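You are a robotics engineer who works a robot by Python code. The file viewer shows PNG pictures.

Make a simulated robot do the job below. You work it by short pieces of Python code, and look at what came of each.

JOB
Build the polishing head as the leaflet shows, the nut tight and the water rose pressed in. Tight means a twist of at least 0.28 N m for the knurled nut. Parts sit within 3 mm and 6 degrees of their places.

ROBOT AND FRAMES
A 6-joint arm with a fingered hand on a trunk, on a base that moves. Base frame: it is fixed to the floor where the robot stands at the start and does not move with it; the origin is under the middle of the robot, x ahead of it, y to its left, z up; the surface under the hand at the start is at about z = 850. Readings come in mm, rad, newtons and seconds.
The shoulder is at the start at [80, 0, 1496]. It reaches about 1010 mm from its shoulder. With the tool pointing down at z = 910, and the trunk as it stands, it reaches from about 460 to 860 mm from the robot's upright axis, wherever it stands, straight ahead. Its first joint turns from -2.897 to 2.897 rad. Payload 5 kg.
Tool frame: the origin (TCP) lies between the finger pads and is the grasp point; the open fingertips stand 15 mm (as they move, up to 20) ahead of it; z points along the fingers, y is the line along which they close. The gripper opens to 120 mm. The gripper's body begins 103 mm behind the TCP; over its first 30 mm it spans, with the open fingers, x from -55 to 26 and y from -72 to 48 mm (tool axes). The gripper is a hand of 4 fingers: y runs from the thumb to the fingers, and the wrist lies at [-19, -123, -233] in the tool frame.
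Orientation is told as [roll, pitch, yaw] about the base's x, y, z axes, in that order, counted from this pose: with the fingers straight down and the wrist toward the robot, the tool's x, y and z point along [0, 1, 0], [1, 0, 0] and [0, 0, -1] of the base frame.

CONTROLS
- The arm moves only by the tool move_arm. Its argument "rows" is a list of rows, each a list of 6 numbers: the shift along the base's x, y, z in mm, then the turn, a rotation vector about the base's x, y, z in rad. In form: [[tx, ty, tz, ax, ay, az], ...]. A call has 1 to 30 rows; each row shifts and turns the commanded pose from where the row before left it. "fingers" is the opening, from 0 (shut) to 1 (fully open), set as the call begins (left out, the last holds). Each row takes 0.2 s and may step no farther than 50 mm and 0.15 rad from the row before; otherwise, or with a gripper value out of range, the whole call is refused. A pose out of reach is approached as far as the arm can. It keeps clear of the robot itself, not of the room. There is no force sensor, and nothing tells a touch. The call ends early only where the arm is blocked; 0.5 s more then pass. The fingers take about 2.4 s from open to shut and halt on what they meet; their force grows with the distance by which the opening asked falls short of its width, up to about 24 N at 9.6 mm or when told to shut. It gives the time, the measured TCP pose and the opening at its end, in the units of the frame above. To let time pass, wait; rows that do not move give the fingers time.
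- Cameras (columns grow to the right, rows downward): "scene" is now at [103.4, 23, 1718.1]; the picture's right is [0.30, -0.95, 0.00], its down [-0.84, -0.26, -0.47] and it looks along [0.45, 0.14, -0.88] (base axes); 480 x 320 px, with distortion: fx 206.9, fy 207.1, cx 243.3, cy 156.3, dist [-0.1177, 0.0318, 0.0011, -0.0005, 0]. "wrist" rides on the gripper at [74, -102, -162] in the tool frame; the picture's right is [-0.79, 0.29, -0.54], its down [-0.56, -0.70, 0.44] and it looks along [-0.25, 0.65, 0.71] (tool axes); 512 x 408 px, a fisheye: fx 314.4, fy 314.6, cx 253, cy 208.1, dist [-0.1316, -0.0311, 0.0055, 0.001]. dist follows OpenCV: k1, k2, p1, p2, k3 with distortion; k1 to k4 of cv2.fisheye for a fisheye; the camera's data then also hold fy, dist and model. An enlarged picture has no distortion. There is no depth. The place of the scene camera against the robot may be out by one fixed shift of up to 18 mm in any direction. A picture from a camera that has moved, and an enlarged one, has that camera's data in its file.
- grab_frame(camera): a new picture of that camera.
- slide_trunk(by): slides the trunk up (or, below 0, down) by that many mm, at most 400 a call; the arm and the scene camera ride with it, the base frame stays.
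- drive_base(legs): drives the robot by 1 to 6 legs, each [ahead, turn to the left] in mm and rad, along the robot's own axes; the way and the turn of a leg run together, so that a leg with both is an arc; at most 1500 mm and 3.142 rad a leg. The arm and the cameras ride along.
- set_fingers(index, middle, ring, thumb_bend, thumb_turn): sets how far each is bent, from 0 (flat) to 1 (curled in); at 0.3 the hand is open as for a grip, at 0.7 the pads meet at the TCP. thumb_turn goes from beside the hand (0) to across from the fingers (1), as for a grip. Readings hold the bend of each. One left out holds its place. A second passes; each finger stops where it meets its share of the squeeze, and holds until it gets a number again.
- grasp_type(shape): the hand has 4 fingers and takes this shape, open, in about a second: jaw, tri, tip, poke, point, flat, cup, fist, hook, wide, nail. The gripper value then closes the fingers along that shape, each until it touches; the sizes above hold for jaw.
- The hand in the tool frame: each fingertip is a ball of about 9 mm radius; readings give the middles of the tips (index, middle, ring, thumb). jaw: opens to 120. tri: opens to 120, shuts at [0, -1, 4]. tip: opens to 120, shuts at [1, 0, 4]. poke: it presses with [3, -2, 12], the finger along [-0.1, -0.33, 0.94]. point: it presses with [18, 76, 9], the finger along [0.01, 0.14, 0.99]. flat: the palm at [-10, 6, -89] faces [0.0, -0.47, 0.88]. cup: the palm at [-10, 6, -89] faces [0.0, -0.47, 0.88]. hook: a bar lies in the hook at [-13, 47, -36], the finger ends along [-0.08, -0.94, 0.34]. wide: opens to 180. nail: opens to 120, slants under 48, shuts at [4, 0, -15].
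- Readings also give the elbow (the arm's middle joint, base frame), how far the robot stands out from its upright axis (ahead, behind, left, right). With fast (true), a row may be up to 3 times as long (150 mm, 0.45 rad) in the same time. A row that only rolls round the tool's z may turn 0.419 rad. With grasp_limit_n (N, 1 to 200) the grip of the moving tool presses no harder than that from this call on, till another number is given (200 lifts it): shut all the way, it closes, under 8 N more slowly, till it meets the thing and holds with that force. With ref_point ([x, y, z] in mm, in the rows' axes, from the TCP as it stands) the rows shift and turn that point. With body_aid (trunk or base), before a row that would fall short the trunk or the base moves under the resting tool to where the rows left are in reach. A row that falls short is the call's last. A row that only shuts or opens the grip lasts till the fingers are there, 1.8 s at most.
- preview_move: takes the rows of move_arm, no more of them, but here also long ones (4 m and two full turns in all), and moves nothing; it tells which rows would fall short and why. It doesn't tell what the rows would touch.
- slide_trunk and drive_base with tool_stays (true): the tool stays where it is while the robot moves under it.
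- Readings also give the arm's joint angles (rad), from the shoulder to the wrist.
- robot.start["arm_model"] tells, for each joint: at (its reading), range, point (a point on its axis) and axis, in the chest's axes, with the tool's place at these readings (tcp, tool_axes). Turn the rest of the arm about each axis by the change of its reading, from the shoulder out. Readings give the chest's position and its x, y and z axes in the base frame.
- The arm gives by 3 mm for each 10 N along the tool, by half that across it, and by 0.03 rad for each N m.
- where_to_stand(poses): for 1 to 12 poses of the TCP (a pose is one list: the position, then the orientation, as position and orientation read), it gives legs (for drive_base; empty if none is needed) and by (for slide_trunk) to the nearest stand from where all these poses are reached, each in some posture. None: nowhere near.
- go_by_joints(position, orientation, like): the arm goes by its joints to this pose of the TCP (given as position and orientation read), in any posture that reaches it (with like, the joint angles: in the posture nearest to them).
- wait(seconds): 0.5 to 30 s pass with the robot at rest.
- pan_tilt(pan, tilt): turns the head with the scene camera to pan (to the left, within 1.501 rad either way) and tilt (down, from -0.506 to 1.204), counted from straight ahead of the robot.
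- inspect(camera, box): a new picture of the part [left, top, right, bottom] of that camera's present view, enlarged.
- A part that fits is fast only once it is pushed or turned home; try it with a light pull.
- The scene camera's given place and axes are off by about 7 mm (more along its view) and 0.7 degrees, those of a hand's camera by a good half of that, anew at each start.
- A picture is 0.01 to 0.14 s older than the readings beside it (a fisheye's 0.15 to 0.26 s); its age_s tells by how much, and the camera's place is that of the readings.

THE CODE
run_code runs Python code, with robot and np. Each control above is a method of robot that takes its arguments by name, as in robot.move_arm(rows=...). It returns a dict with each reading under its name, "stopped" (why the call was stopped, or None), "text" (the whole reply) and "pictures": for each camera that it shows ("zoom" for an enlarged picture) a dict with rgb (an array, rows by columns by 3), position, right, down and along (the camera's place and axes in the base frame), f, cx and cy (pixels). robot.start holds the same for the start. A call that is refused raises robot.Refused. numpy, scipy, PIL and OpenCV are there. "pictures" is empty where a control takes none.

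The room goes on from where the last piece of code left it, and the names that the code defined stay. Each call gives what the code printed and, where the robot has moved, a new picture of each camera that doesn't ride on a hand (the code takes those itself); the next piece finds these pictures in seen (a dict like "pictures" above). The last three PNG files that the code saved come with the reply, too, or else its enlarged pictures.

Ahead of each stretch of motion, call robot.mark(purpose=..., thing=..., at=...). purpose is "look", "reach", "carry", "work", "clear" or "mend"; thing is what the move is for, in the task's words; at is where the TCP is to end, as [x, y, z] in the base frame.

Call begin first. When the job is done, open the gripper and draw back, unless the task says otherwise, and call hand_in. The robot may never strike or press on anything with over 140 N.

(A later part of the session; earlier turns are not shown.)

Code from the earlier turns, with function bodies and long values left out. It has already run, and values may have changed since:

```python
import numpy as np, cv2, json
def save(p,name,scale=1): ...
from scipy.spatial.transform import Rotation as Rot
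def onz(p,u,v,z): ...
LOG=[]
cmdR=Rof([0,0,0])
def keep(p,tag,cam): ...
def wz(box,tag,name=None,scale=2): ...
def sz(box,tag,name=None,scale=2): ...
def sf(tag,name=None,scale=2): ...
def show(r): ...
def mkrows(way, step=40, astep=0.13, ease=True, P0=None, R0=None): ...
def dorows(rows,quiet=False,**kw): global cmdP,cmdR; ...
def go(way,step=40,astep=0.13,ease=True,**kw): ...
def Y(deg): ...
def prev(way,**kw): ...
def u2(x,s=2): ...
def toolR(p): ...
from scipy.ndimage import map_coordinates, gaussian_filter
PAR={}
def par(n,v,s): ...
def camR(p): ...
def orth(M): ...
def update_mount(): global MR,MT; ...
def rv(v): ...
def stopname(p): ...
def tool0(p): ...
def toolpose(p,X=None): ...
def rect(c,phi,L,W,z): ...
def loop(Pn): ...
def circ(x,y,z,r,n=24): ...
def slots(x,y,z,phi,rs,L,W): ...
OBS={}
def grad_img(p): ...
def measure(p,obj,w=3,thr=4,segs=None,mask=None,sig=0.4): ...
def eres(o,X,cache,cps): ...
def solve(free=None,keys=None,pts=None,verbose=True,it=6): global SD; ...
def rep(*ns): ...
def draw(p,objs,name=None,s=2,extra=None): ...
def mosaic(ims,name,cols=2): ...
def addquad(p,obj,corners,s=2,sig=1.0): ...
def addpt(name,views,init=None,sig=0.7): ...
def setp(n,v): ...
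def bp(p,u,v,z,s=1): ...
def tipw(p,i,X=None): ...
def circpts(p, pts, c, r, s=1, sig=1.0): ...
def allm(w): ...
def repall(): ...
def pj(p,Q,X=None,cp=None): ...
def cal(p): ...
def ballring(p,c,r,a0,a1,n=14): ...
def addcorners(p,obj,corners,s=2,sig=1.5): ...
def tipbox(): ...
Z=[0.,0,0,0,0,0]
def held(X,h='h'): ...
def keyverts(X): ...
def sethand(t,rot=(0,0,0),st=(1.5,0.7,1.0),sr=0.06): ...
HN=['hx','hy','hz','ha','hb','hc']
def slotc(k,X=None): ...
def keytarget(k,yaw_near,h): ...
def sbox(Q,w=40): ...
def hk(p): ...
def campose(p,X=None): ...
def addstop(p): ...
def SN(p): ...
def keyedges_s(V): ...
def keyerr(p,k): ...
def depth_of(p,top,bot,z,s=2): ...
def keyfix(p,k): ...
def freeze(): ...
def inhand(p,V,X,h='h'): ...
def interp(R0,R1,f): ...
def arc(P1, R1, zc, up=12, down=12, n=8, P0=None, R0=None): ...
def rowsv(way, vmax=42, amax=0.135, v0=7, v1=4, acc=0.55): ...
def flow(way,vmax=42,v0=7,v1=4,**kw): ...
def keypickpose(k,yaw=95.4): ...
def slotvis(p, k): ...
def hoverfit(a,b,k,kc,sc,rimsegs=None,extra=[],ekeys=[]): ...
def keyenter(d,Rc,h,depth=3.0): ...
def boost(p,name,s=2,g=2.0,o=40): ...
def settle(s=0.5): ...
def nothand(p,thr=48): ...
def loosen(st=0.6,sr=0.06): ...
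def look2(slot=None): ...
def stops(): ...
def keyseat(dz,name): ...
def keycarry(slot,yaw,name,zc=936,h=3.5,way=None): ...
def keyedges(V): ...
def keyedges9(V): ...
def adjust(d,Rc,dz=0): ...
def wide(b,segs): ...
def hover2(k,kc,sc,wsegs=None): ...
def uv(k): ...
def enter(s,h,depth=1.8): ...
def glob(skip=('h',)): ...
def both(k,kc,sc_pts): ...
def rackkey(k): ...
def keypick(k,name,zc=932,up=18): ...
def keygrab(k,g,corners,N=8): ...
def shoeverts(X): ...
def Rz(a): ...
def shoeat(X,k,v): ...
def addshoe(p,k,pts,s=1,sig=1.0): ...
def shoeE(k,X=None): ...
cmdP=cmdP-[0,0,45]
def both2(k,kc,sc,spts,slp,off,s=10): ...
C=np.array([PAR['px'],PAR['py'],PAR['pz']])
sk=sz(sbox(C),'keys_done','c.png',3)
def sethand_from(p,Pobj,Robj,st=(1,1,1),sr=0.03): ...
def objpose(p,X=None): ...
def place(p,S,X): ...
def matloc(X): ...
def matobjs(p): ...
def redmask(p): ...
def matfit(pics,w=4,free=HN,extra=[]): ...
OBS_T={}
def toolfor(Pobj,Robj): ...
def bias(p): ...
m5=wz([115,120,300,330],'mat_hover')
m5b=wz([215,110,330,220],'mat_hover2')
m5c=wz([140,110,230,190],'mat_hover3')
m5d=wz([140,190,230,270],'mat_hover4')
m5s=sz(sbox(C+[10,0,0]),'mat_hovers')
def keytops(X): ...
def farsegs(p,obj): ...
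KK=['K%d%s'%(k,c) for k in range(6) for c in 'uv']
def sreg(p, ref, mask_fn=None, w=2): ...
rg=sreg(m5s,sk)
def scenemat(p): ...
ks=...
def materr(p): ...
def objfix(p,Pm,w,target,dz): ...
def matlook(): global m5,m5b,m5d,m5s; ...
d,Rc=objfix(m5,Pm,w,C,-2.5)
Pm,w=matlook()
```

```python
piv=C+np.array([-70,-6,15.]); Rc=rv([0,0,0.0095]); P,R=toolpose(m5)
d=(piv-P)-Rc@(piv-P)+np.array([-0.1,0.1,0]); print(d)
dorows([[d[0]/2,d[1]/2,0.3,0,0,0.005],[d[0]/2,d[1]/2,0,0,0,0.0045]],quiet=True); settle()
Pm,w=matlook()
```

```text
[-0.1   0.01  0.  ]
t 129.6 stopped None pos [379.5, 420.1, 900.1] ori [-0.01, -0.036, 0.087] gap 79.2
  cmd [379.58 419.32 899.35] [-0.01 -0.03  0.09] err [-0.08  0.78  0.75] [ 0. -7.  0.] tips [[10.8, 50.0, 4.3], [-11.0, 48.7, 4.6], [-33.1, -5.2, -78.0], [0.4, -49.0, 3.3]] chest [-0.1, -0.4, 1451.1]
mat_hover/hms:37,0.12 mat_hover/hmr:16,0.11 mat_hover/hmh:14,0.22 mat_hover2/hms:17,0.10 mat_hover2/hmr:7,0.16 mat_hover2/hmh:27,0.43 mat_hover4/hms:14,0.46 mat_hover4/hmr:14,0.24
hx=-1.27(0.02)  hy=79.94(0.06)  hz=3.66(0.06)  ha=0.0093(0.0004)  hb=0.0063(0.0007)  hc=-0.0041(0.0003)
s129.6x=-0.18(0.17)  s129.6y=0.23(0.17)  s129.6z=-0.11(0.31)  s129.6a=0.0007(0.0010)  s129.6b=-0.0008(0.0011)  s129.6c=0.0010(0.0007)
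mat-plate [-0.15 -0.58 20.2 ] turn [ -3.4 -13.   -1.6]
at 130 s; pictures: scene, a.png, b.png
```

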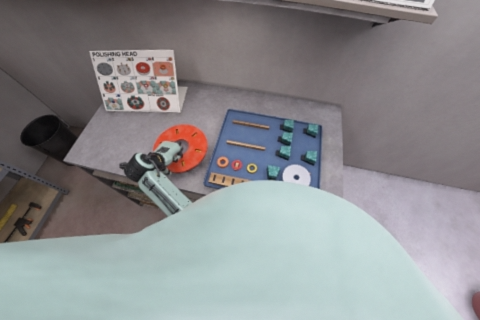

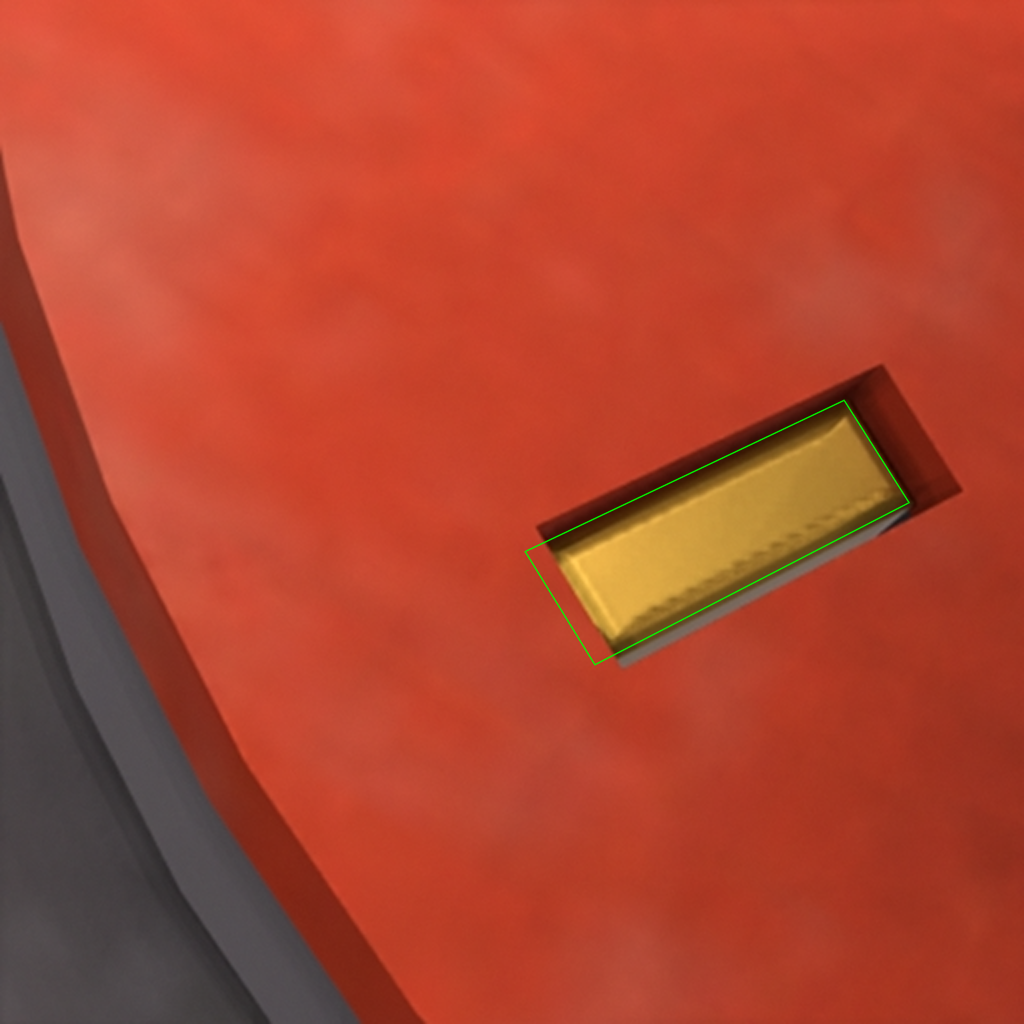

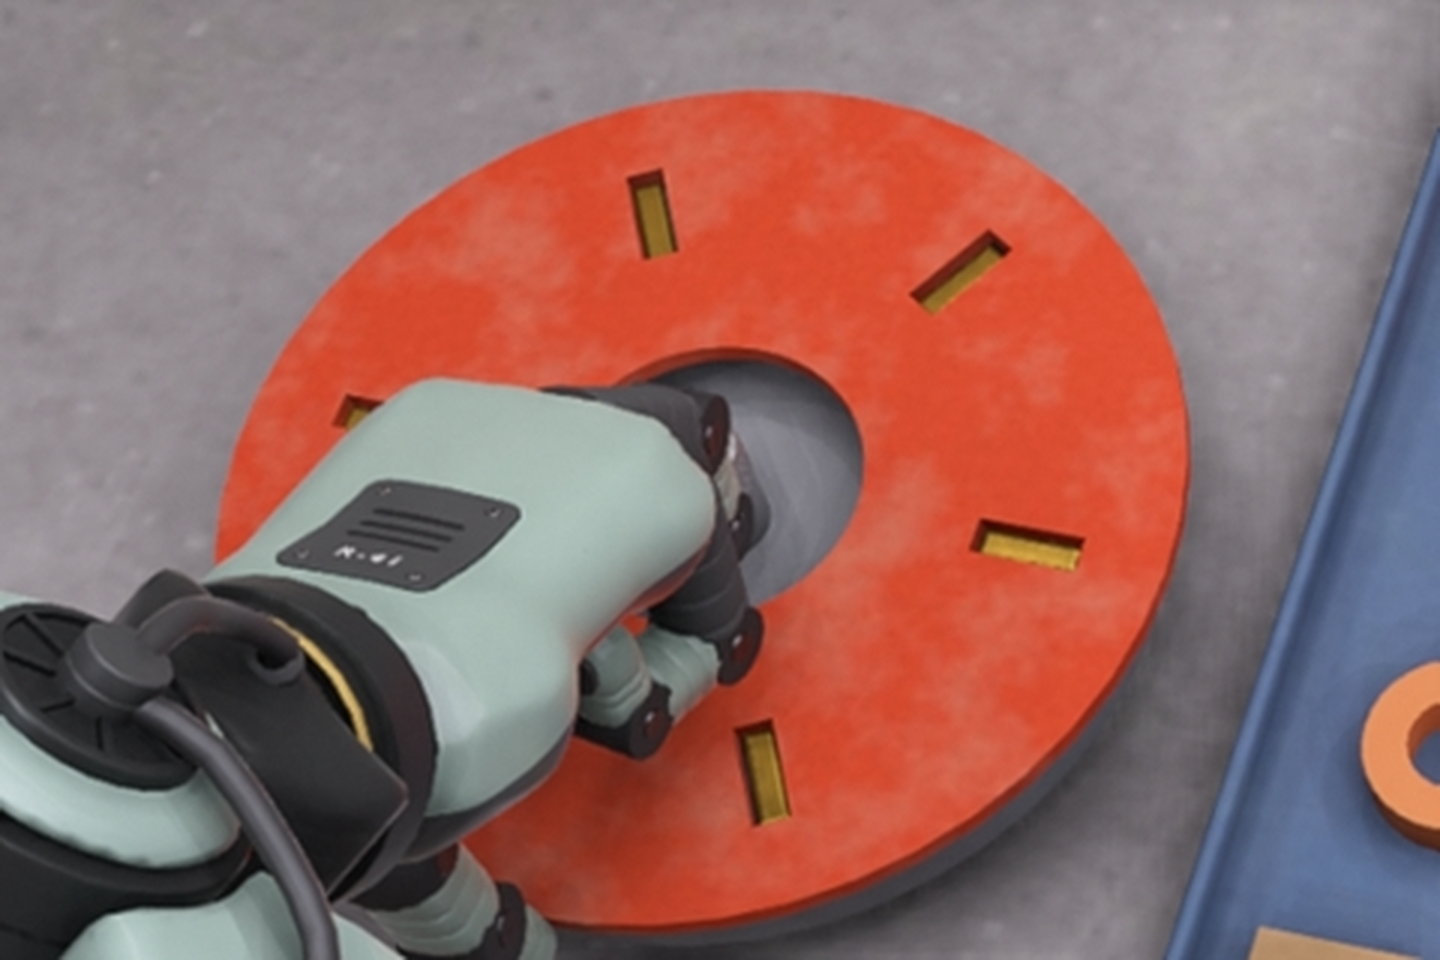

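```python
dorows([[0.1,0.35,0,0,0,0.0015],[0.1,0.35,0,0,0,0.0015]],quiet=True); settle()
Pm,w=matlook()
```

```text
t 130.6 stopped None pos [379.7, 420.0, 900.5] ori [-0.01, -0.032, 0.092] gap 79.2
  cmd [379.78 420.02 899.35] [-0.01 -0.03  0.09] err [-0.08 -0.02  1.15] [ 0. -3.  2.] tips [[10.9, 48.8, 5.1], [-11.0, 48.7, 4.6], [-33.1, -5.2, -78.0], [0.4, -49.0, 3.3]] chest [-0.4, -0.6, 1451.1]
mat_hover/hms:37,0.11 mat_hover/hmr:17,0.08 mat_hover/hmh:13,0.15 mat_hover2/hms:17,0.20 mat_hover2/hmr:7,0.18 mat_hover2/hmh:27,0.29 mat_hover4/hms:15,0.67 mat_hover4/hmr:15,0.22
hx=-1.40(0.02)  hy=79.88(0.06)  hz=3.76(0.06)  ha=0.0089(0.0004)  hb=0.0079(0.0007)  hc=-0.0024(0.0003)
s130.6x=0.02(0.17)  s130.6y=-0.23(0.17)  s130.6z=0.13(0.31)  s130.6a=0.0037(0.0010)  s130.6b=-0.0005(0.0010)  s130.6c=-0.0019(0.0007)
mat-plate [-0.11 -0.58 20.36] turn [-0.2 -9.3 -0.1]
at 131 s; pictures: scene, a.png, b.png
```

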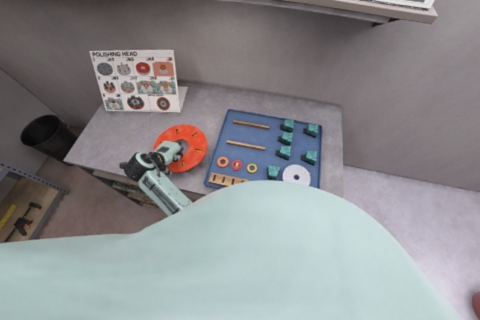

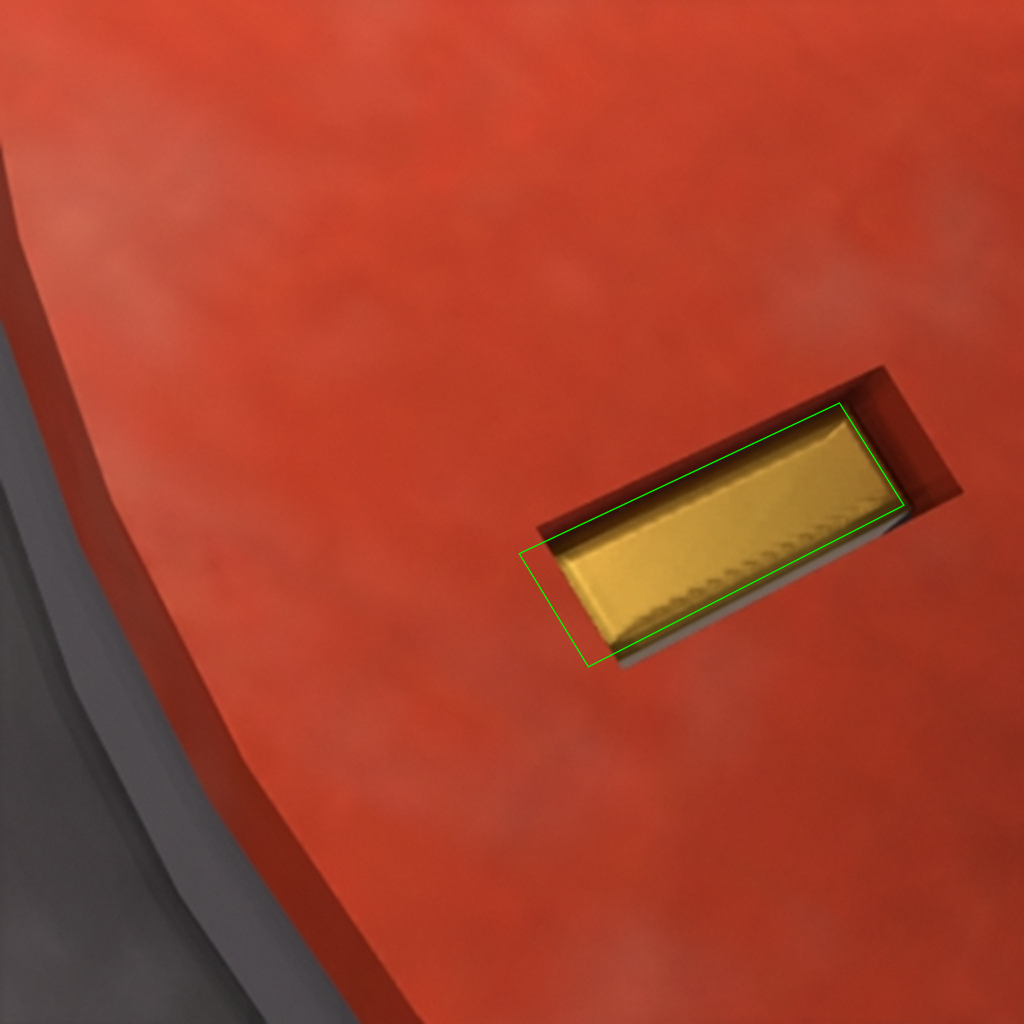

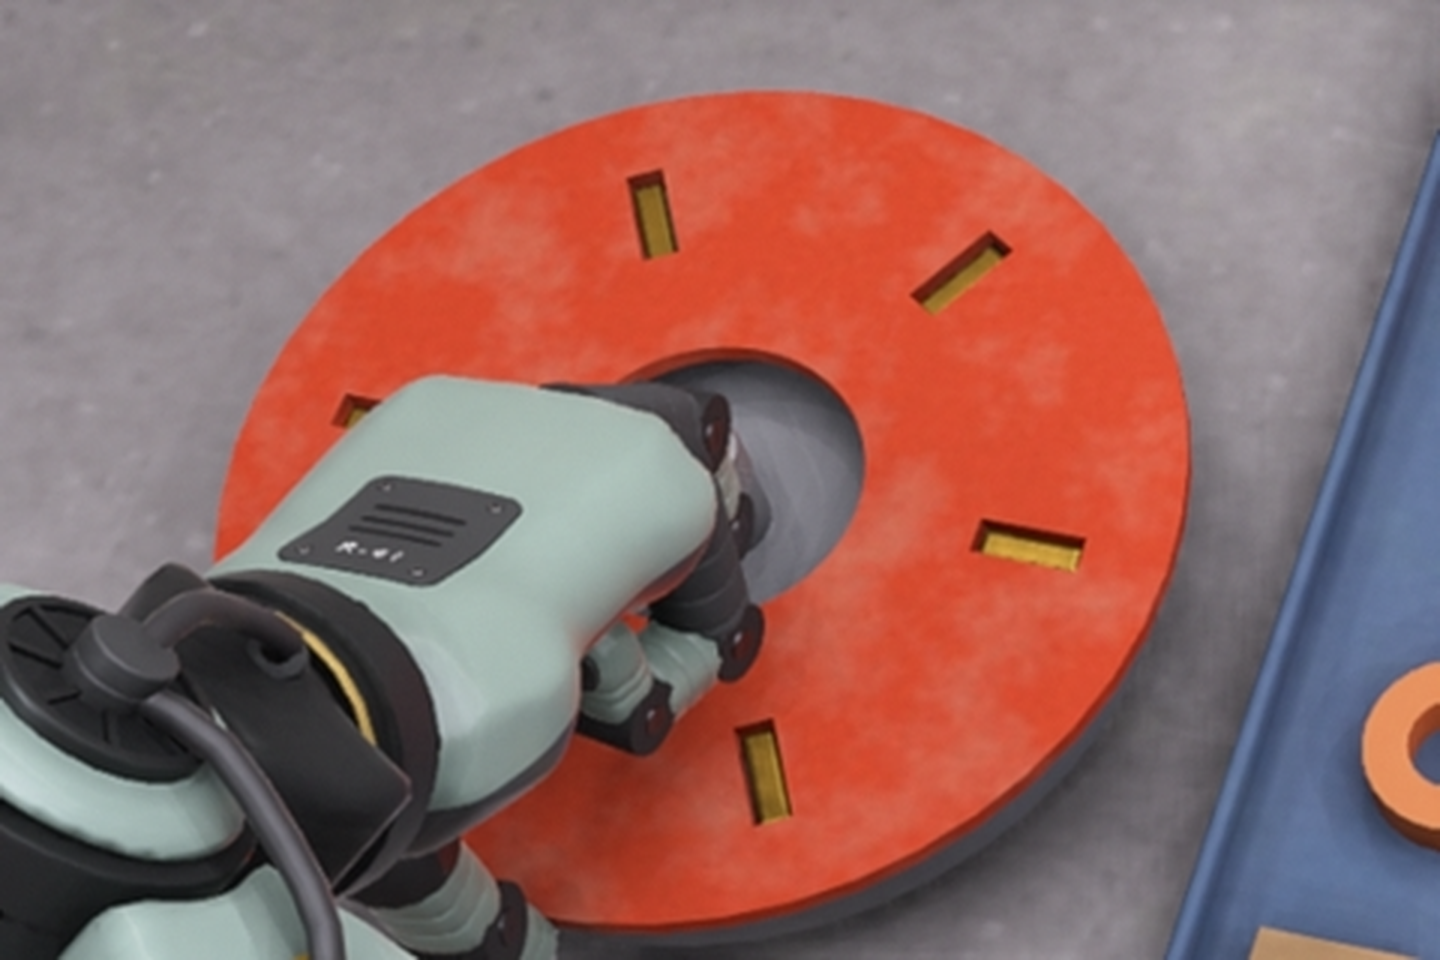

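```python
def slotcrops(p,name,s=10,hw=24):
    ims=[]
    for k in range(6):
        c=pj(p,slotc(k)[0]+[0,0,18])[0].astype(int)
        big=draw(p,[],s=s); big2=draw(p,['ktops'],s=s)
        x0,y0=max(0,(c[0]-hw)*s),max(0,(c[1]-hw)*s)
        ims.append(np.clip(big2[y0:y0+2*hw*s,x0:x0+2*hw*s].astype(float)*1.4,0,255).astype(np.uint8))
    mosaic(ims,name,3)
slotcrops(m5s,'a.png')
m5c=wz([140,110,230,190],'mat_hover3'); m5e=wz([225,110,290,175],'mat_hover5')
mosaic([draw(m5c,['ktops'],s=1.5),draw(m5e,['ktops'],s=1.5)],'b.png')
```

```text
at 131 s; pictures: a.png, b.png
```

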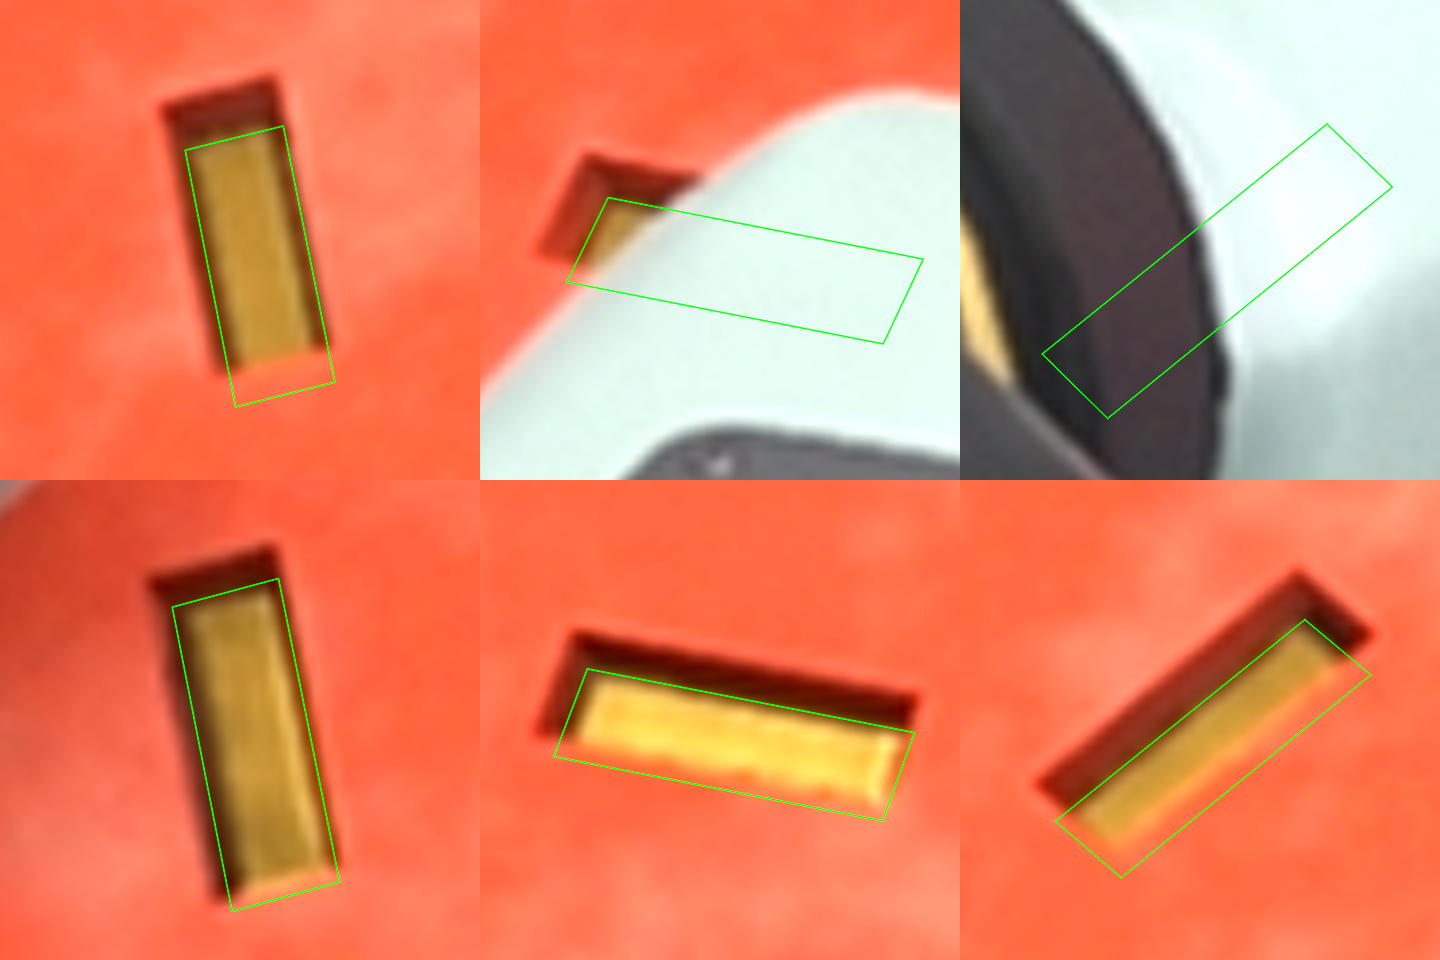

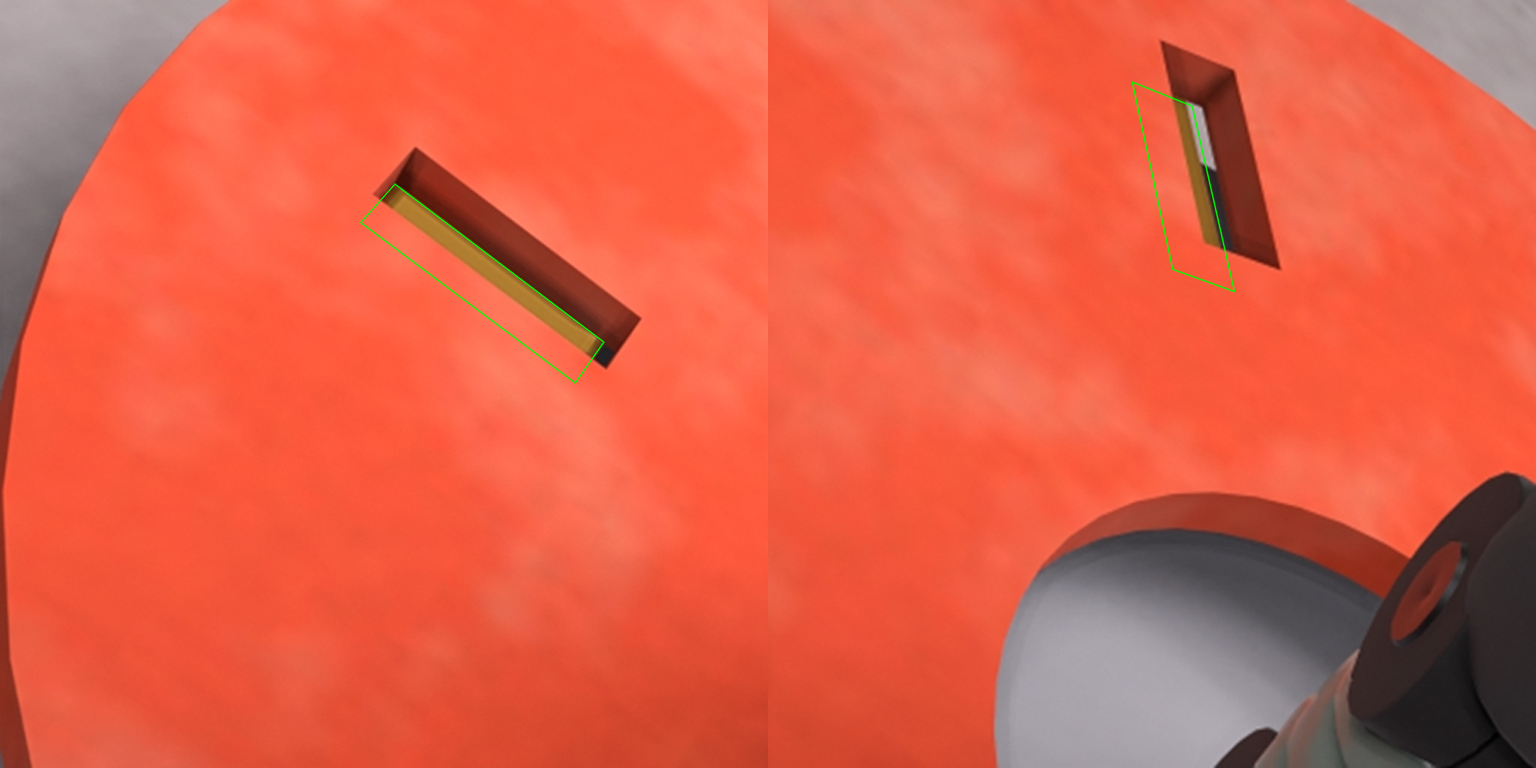

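```python
def turn_about(piv,w,extra=(0,0,0)):
    d=(piv-cmdP)-rv(w)@(piv-cmdP)+np.array(extra,float); return [float(x) for x in np.r_[d,w]]
piv=slotc(3)[0]+[0,0,15]
a1=turn_about(piv,[0,0,0.008]); a2=turn_about(piv,[0,0,-0.006],(0,0,-0.5))
dorows([a1,a1,Z,a2,a2],quiet=True); settle()
Pm,w=matlook()
```

```text
t 132.6 stopped None pos [379.2, 420.5, 899.5] ori [-0.011, -0.031, 0.093] gap 79.1
  cmd [379.61 419.98 898.35] [-0.01 -0.03  0.09] err [-0.41  0.52  1.15] [-1. -2. -1.] tips [[10.9, 48.8, 5.1], [-11.0, 48.7, 4.6], [-33.1, -5.2, -78.0], [0.4, -49.0, 3.3]] chest [-0.5, -0.8, 1451.1]
mat_hover/hms:35,0.10 mat_hover/hmr:17,0.08 mat_hover/hmh:13,0.20 mat_hover2/hms:17,0.12 mat_hover2/hmr:7,0.12 mat_hover2/hmh:27,0.39 mat_hover4/hms:13,0.46 mat_hover4/hmr:14,0.21
hx=-1.30(0.02)  hy=79.75(0.06)  hz=4.19(0.06)  ha=0.0147(0.0004)  hb=0.0259(0.0007)  hc=-0.0079(0.0003)
s132.6x=0.37(0.18)  s132.6y=-0.09(0.17)  s132.6z=-0.16(0.31)  s132.6a=0.0011(0.0010)  s132.6b=0.0011(0.0011)  s132.6c=-0.0002(0.0007)
mat-plate [-0.67  0.33 18.72] turn [14.8  1.8  9. ]
at 133 s; pictures: scene, a.png, b.png
```

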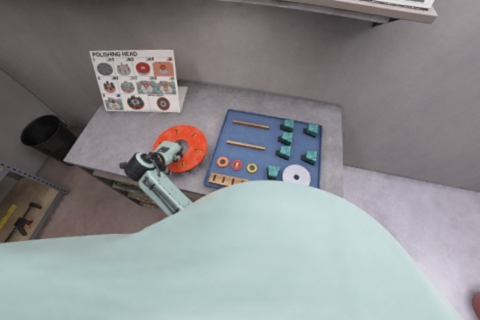

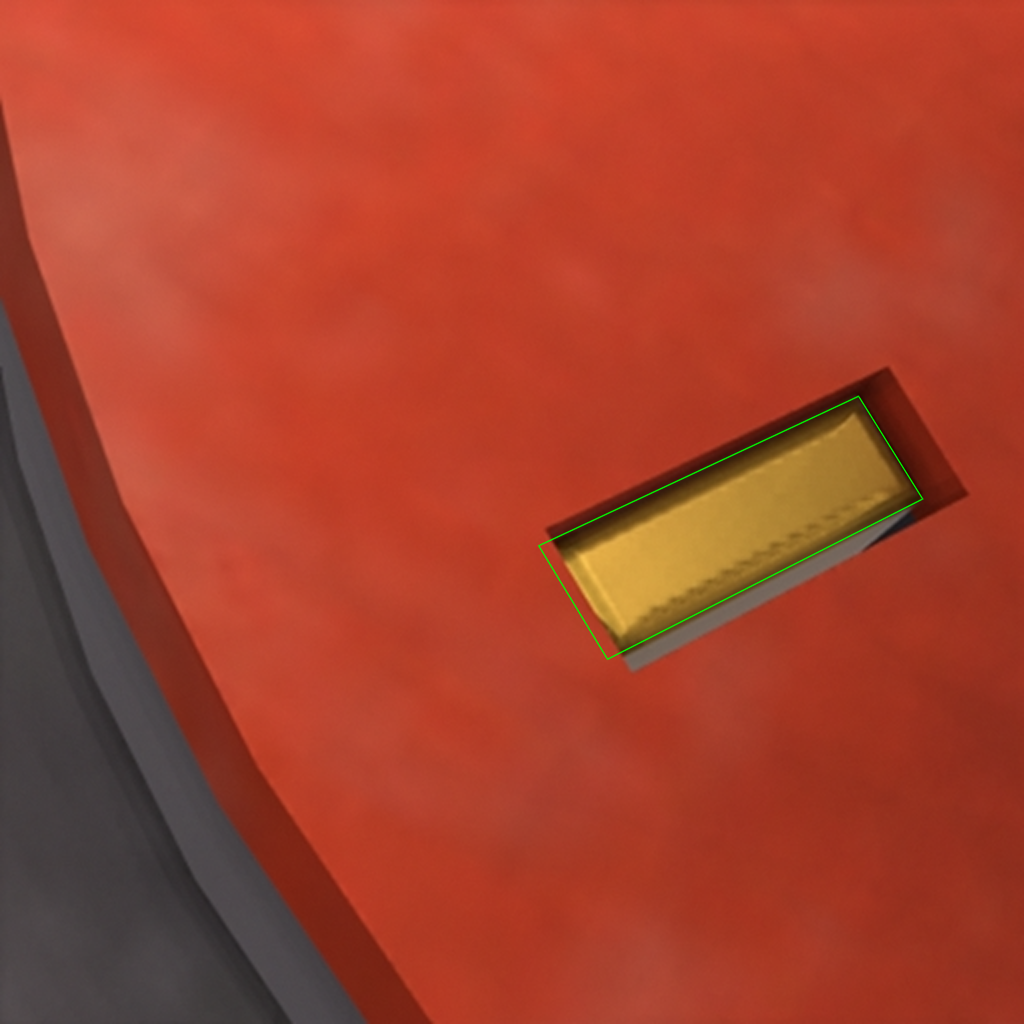

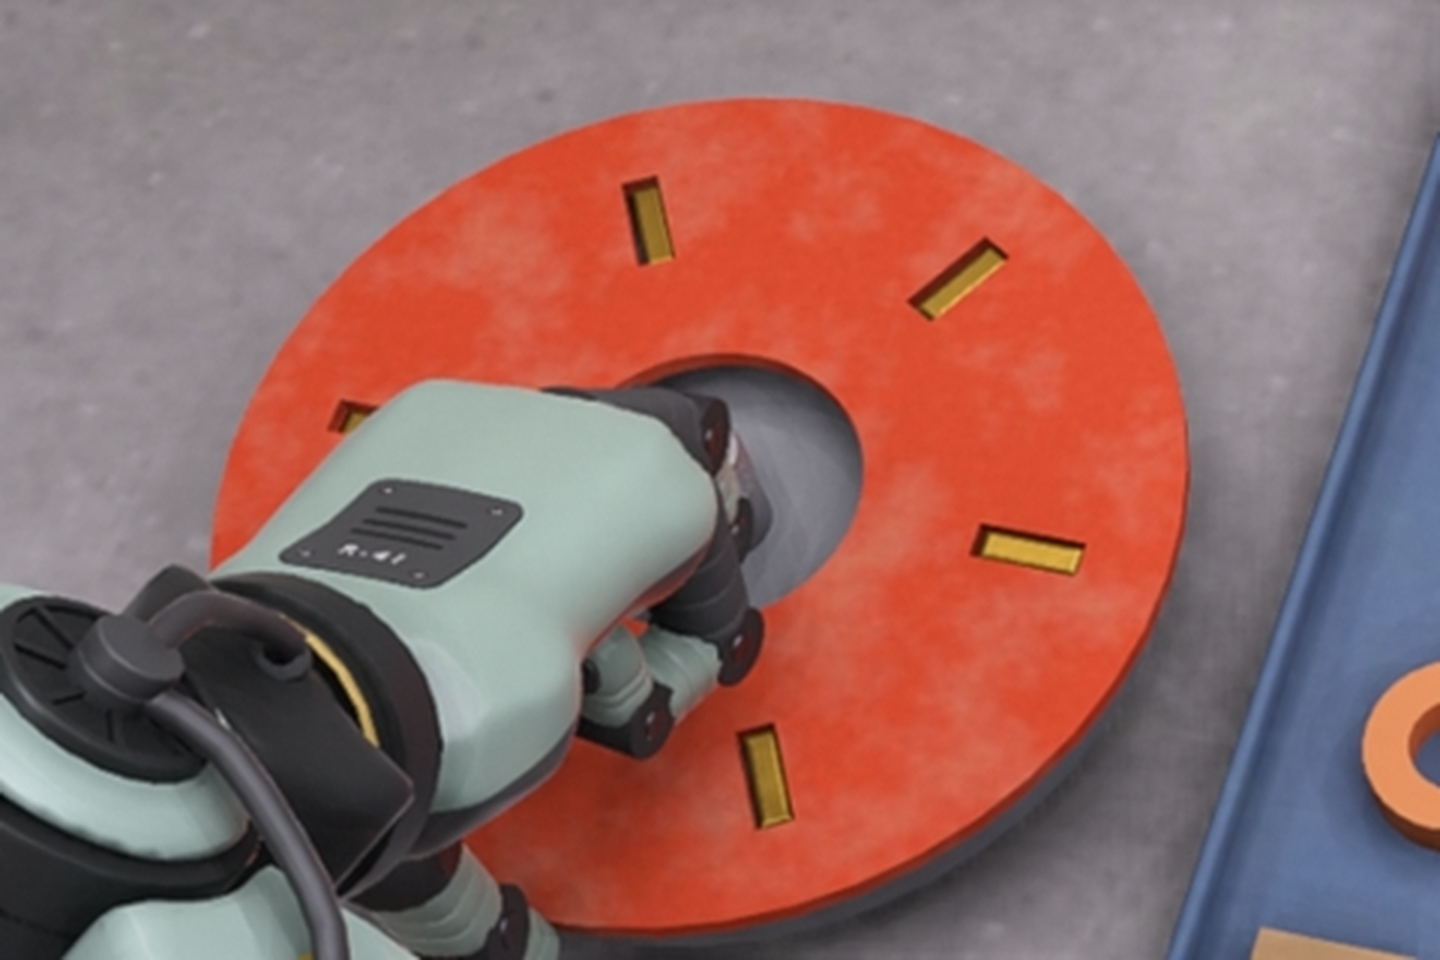

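```python
a2=turn_about(C+[0,0,15],[0,0,-0.003],(0.15,-0.1,-1.4))
dorows([a2,a2,[0,0,-1.4,0,0,0]],quiet=True); settle()
Pm,w=matlook()
```

```text
t 134.0 stopped None pos [377.7, 420.6, 896.2] ori [-0.008, -0.035, 0.084] gap 79.1
  cmd [379.87 420.26 894.15] [-0.01 -0.03  0.09] err [-2.17  0.34  2.05] [ 2. -6. -4.] tips [[10.9, 48.8, 5.1], [-11.0, 48.7, 4.6], [-33.1, -5.2, -78.0], [-0.8, -49.1, 3.7]] chest [-1.2, -0.4, 1452.0]
mat_hover/hms:37,0.41 mat_hover/hmr:16,0.11 mat_hover/hmh:13,0.16 mat_hover2/hms:15,0.39 mat_hover2/hmr:6,0.13 mat_hover2/hmh:27,0.33 mat_hover4/hms:13,0.60 mat_hover4/hmr:13,0.21
hx=-0.87(0.02)  hy=79.77(0.06)  hz=4.19(0.06)  ha=0.0152(0.0004)  hb=0.0221(0.0007)  hc=-0.0133(0.0003)
s134.0x=0.14(0.18)  s134.0y=-0.04(0.18)  s134.0z=0.05(0.31)  s134.0a=-0.0015(0.0011)  s134.0b=-0.0014(0.0011)  s134.0c=-0.0020(0.0007)
mat-plate [-1.44 -0.29 16.18] turn [10.9 -5.5  2.5]
at 134 s; pictures: scene, a.png, b.png
```

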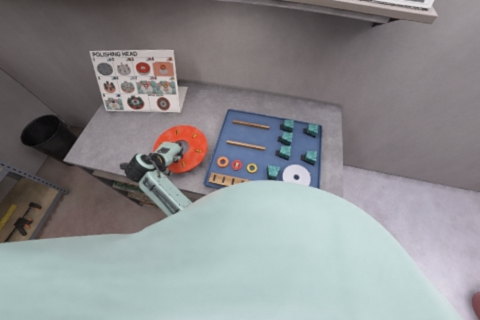

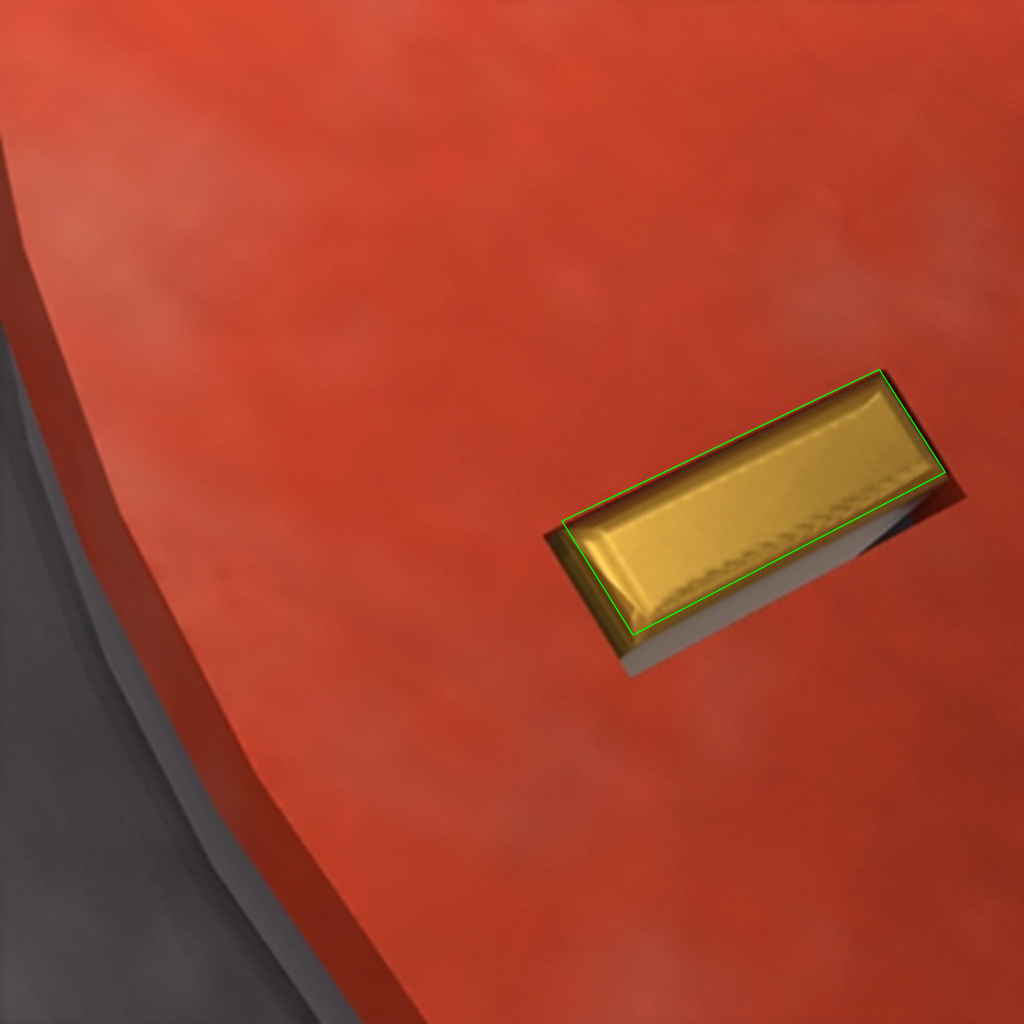

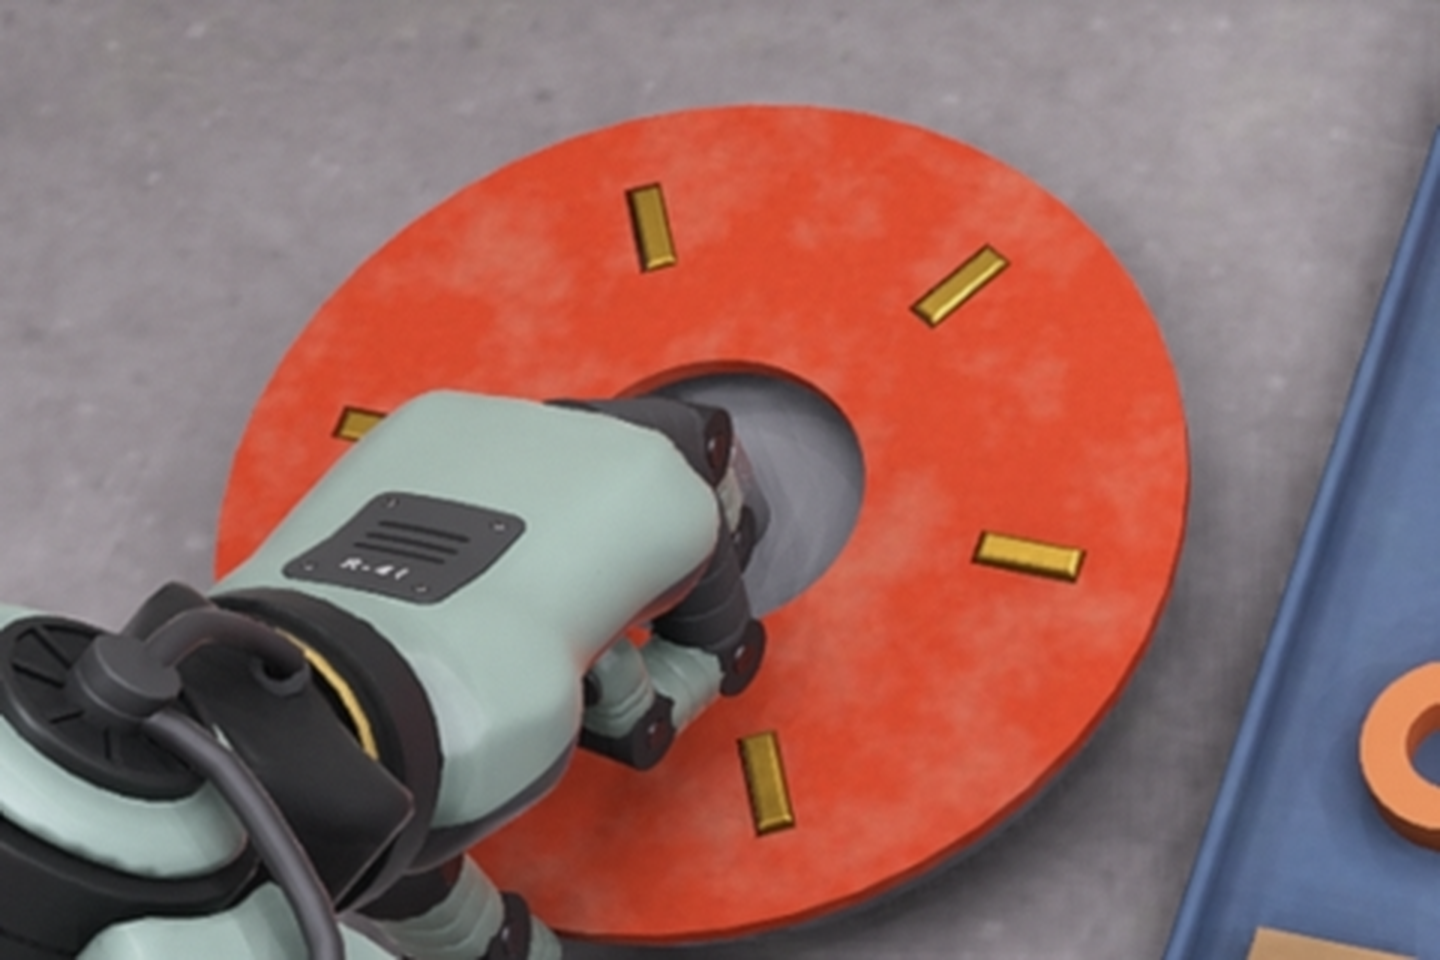

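```python
robot.mark(purpose='clear',thing='red mat',at=[381,420.3,935])
dorows([[0,0,1.5,0,0,0],Z,Z,Z],fingers=0.735); 
m6s=sz(sbox(C+[10,0,0]),'mat_rel','b.png',3); wz([115,120,300,330],'mat_rel','a.png')
```

```text
t 135.3 stopped None pos [378.2, 420.1, 895.2] ori [-0.007, -0.036, 0.084] gap 86.2
  cmd [379.87 420.26 895.65] [-0.01 -0.03  0.09] err [-1.67 -0.16 -0.45] [ 3. -7. -4.] tips [[10.9, 52.9, 5.0], [-11.5, 48.5, 4.9], [-33.1, -5.2, -78.0], [-0.6, -52.9, 4.2]] chest [-1.7, -0.3, 1452.0]
at 135 s; pictures: scene, b.png, a.png
```

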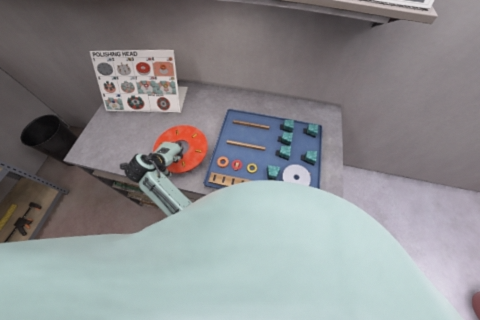

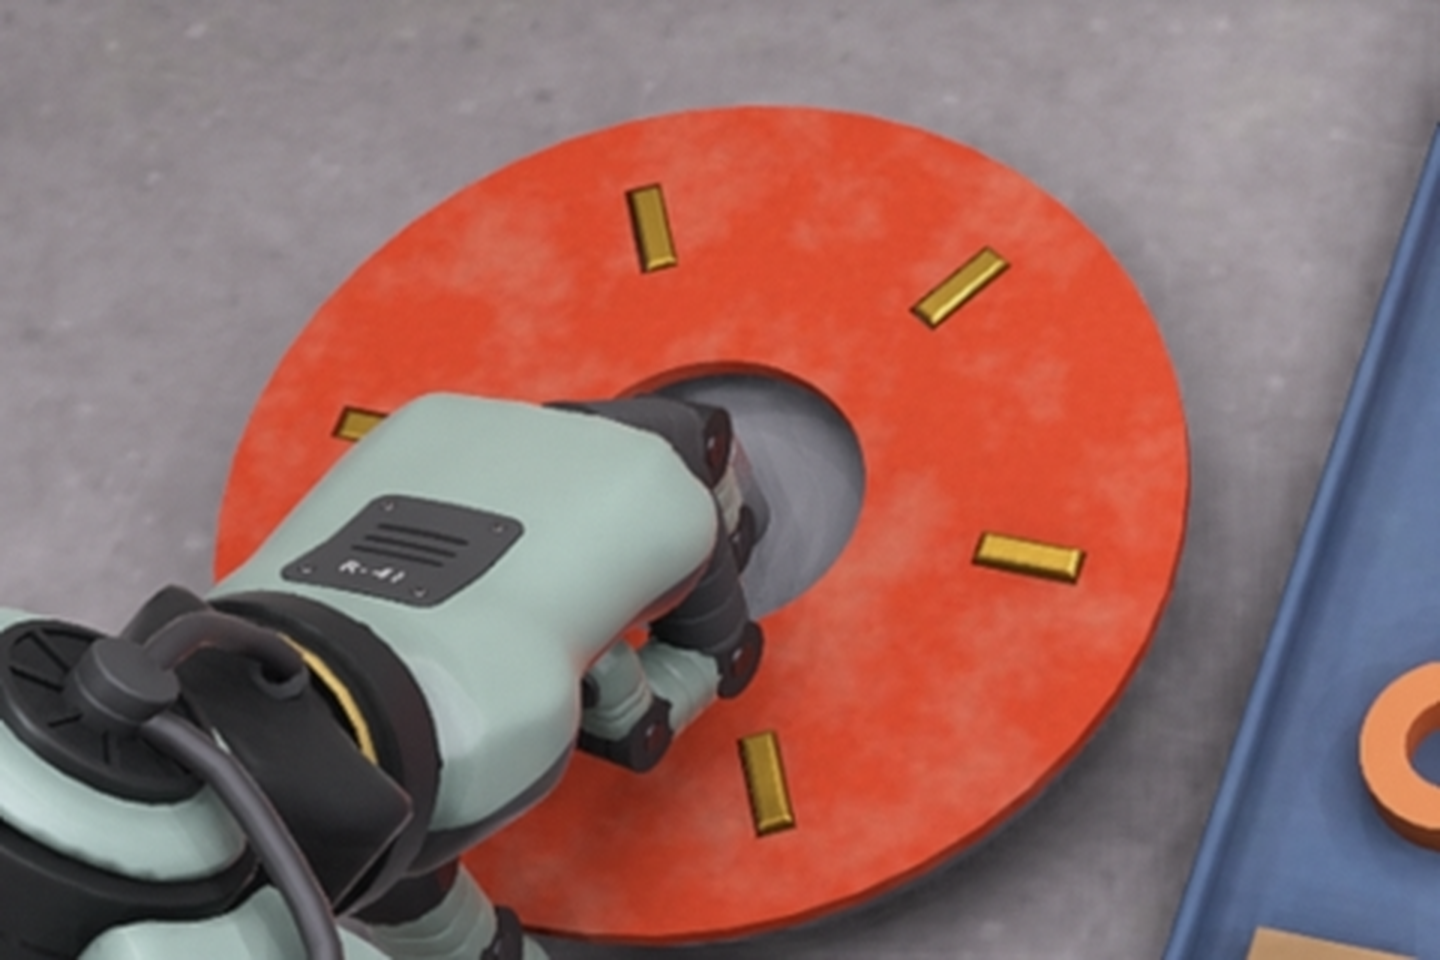

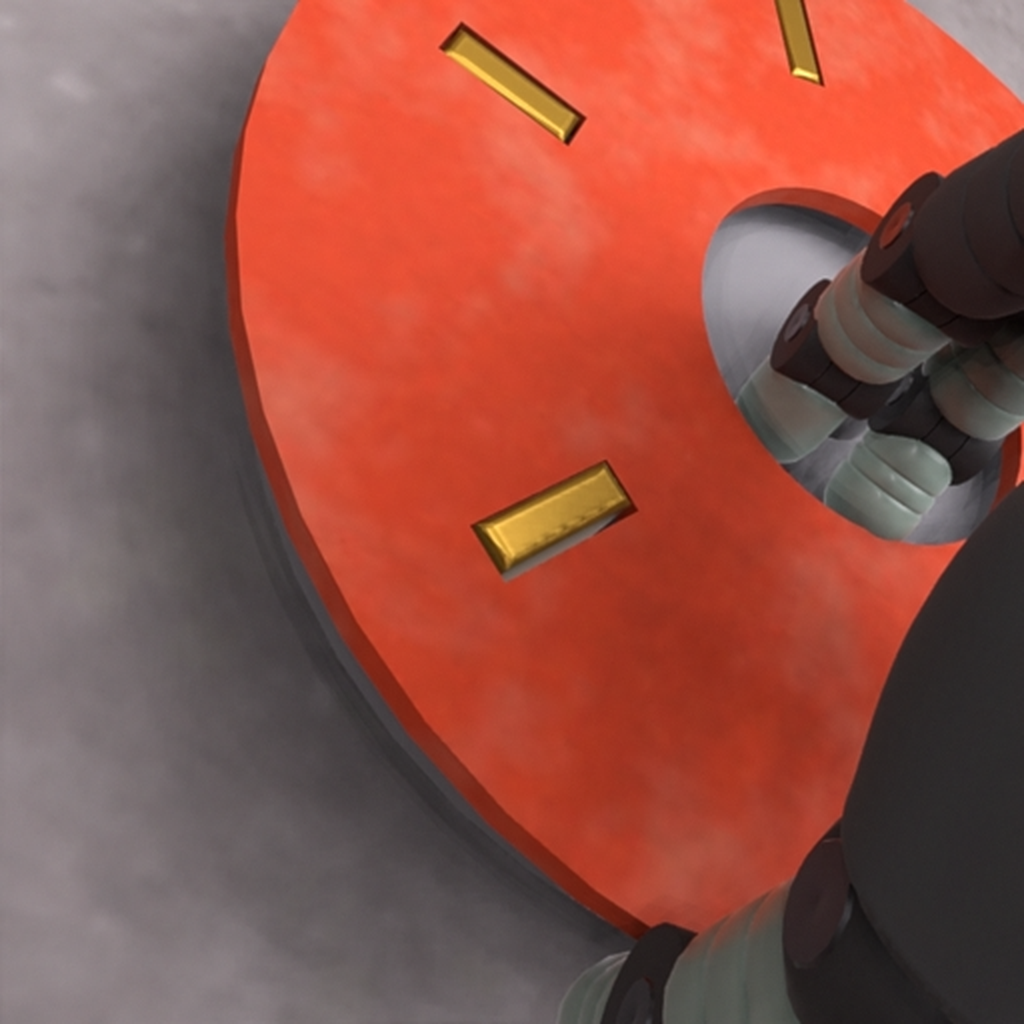

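```python
piv=C+np.array([-11,-4,34.]); ax=np.array([-np.sin(0.09),np.cos(0.09),0])
Rt=rv(-0.11*ax); P1=piv+Rt@(cmdP-piv)+[-0.6,0,2.0]
dorows(mkrows([(P1,Rt@cmdR)],astep=0.03,ease=False),quiet=True); settle()
m6s=sz(sbox(C+[10,0,0]),'mat_rel','b.png',3); wz([115,120,300,330],'mat_rel','a.png')
```

```text
t 137.1 stopped None pos [378.6, 419.3, 889.3] ori [-0.009, -0.131, 0.085] gap 87.6
  cmd [381.61 420.47 890.24] [-0.01 -0.14  0.09] err [-3.01 -1.17 -0.94] [-0.  8. -3.] tips [[10.6, 51.8, 5.4], [-12.1, 52.5, 5.1], [-33.1, -5.2, -78.0], [-0.6, -52.9, 4.2]] chest [-1.5, -0.3, 1452.0]
at 137 s; pictures: scene, b.png, a.png
```

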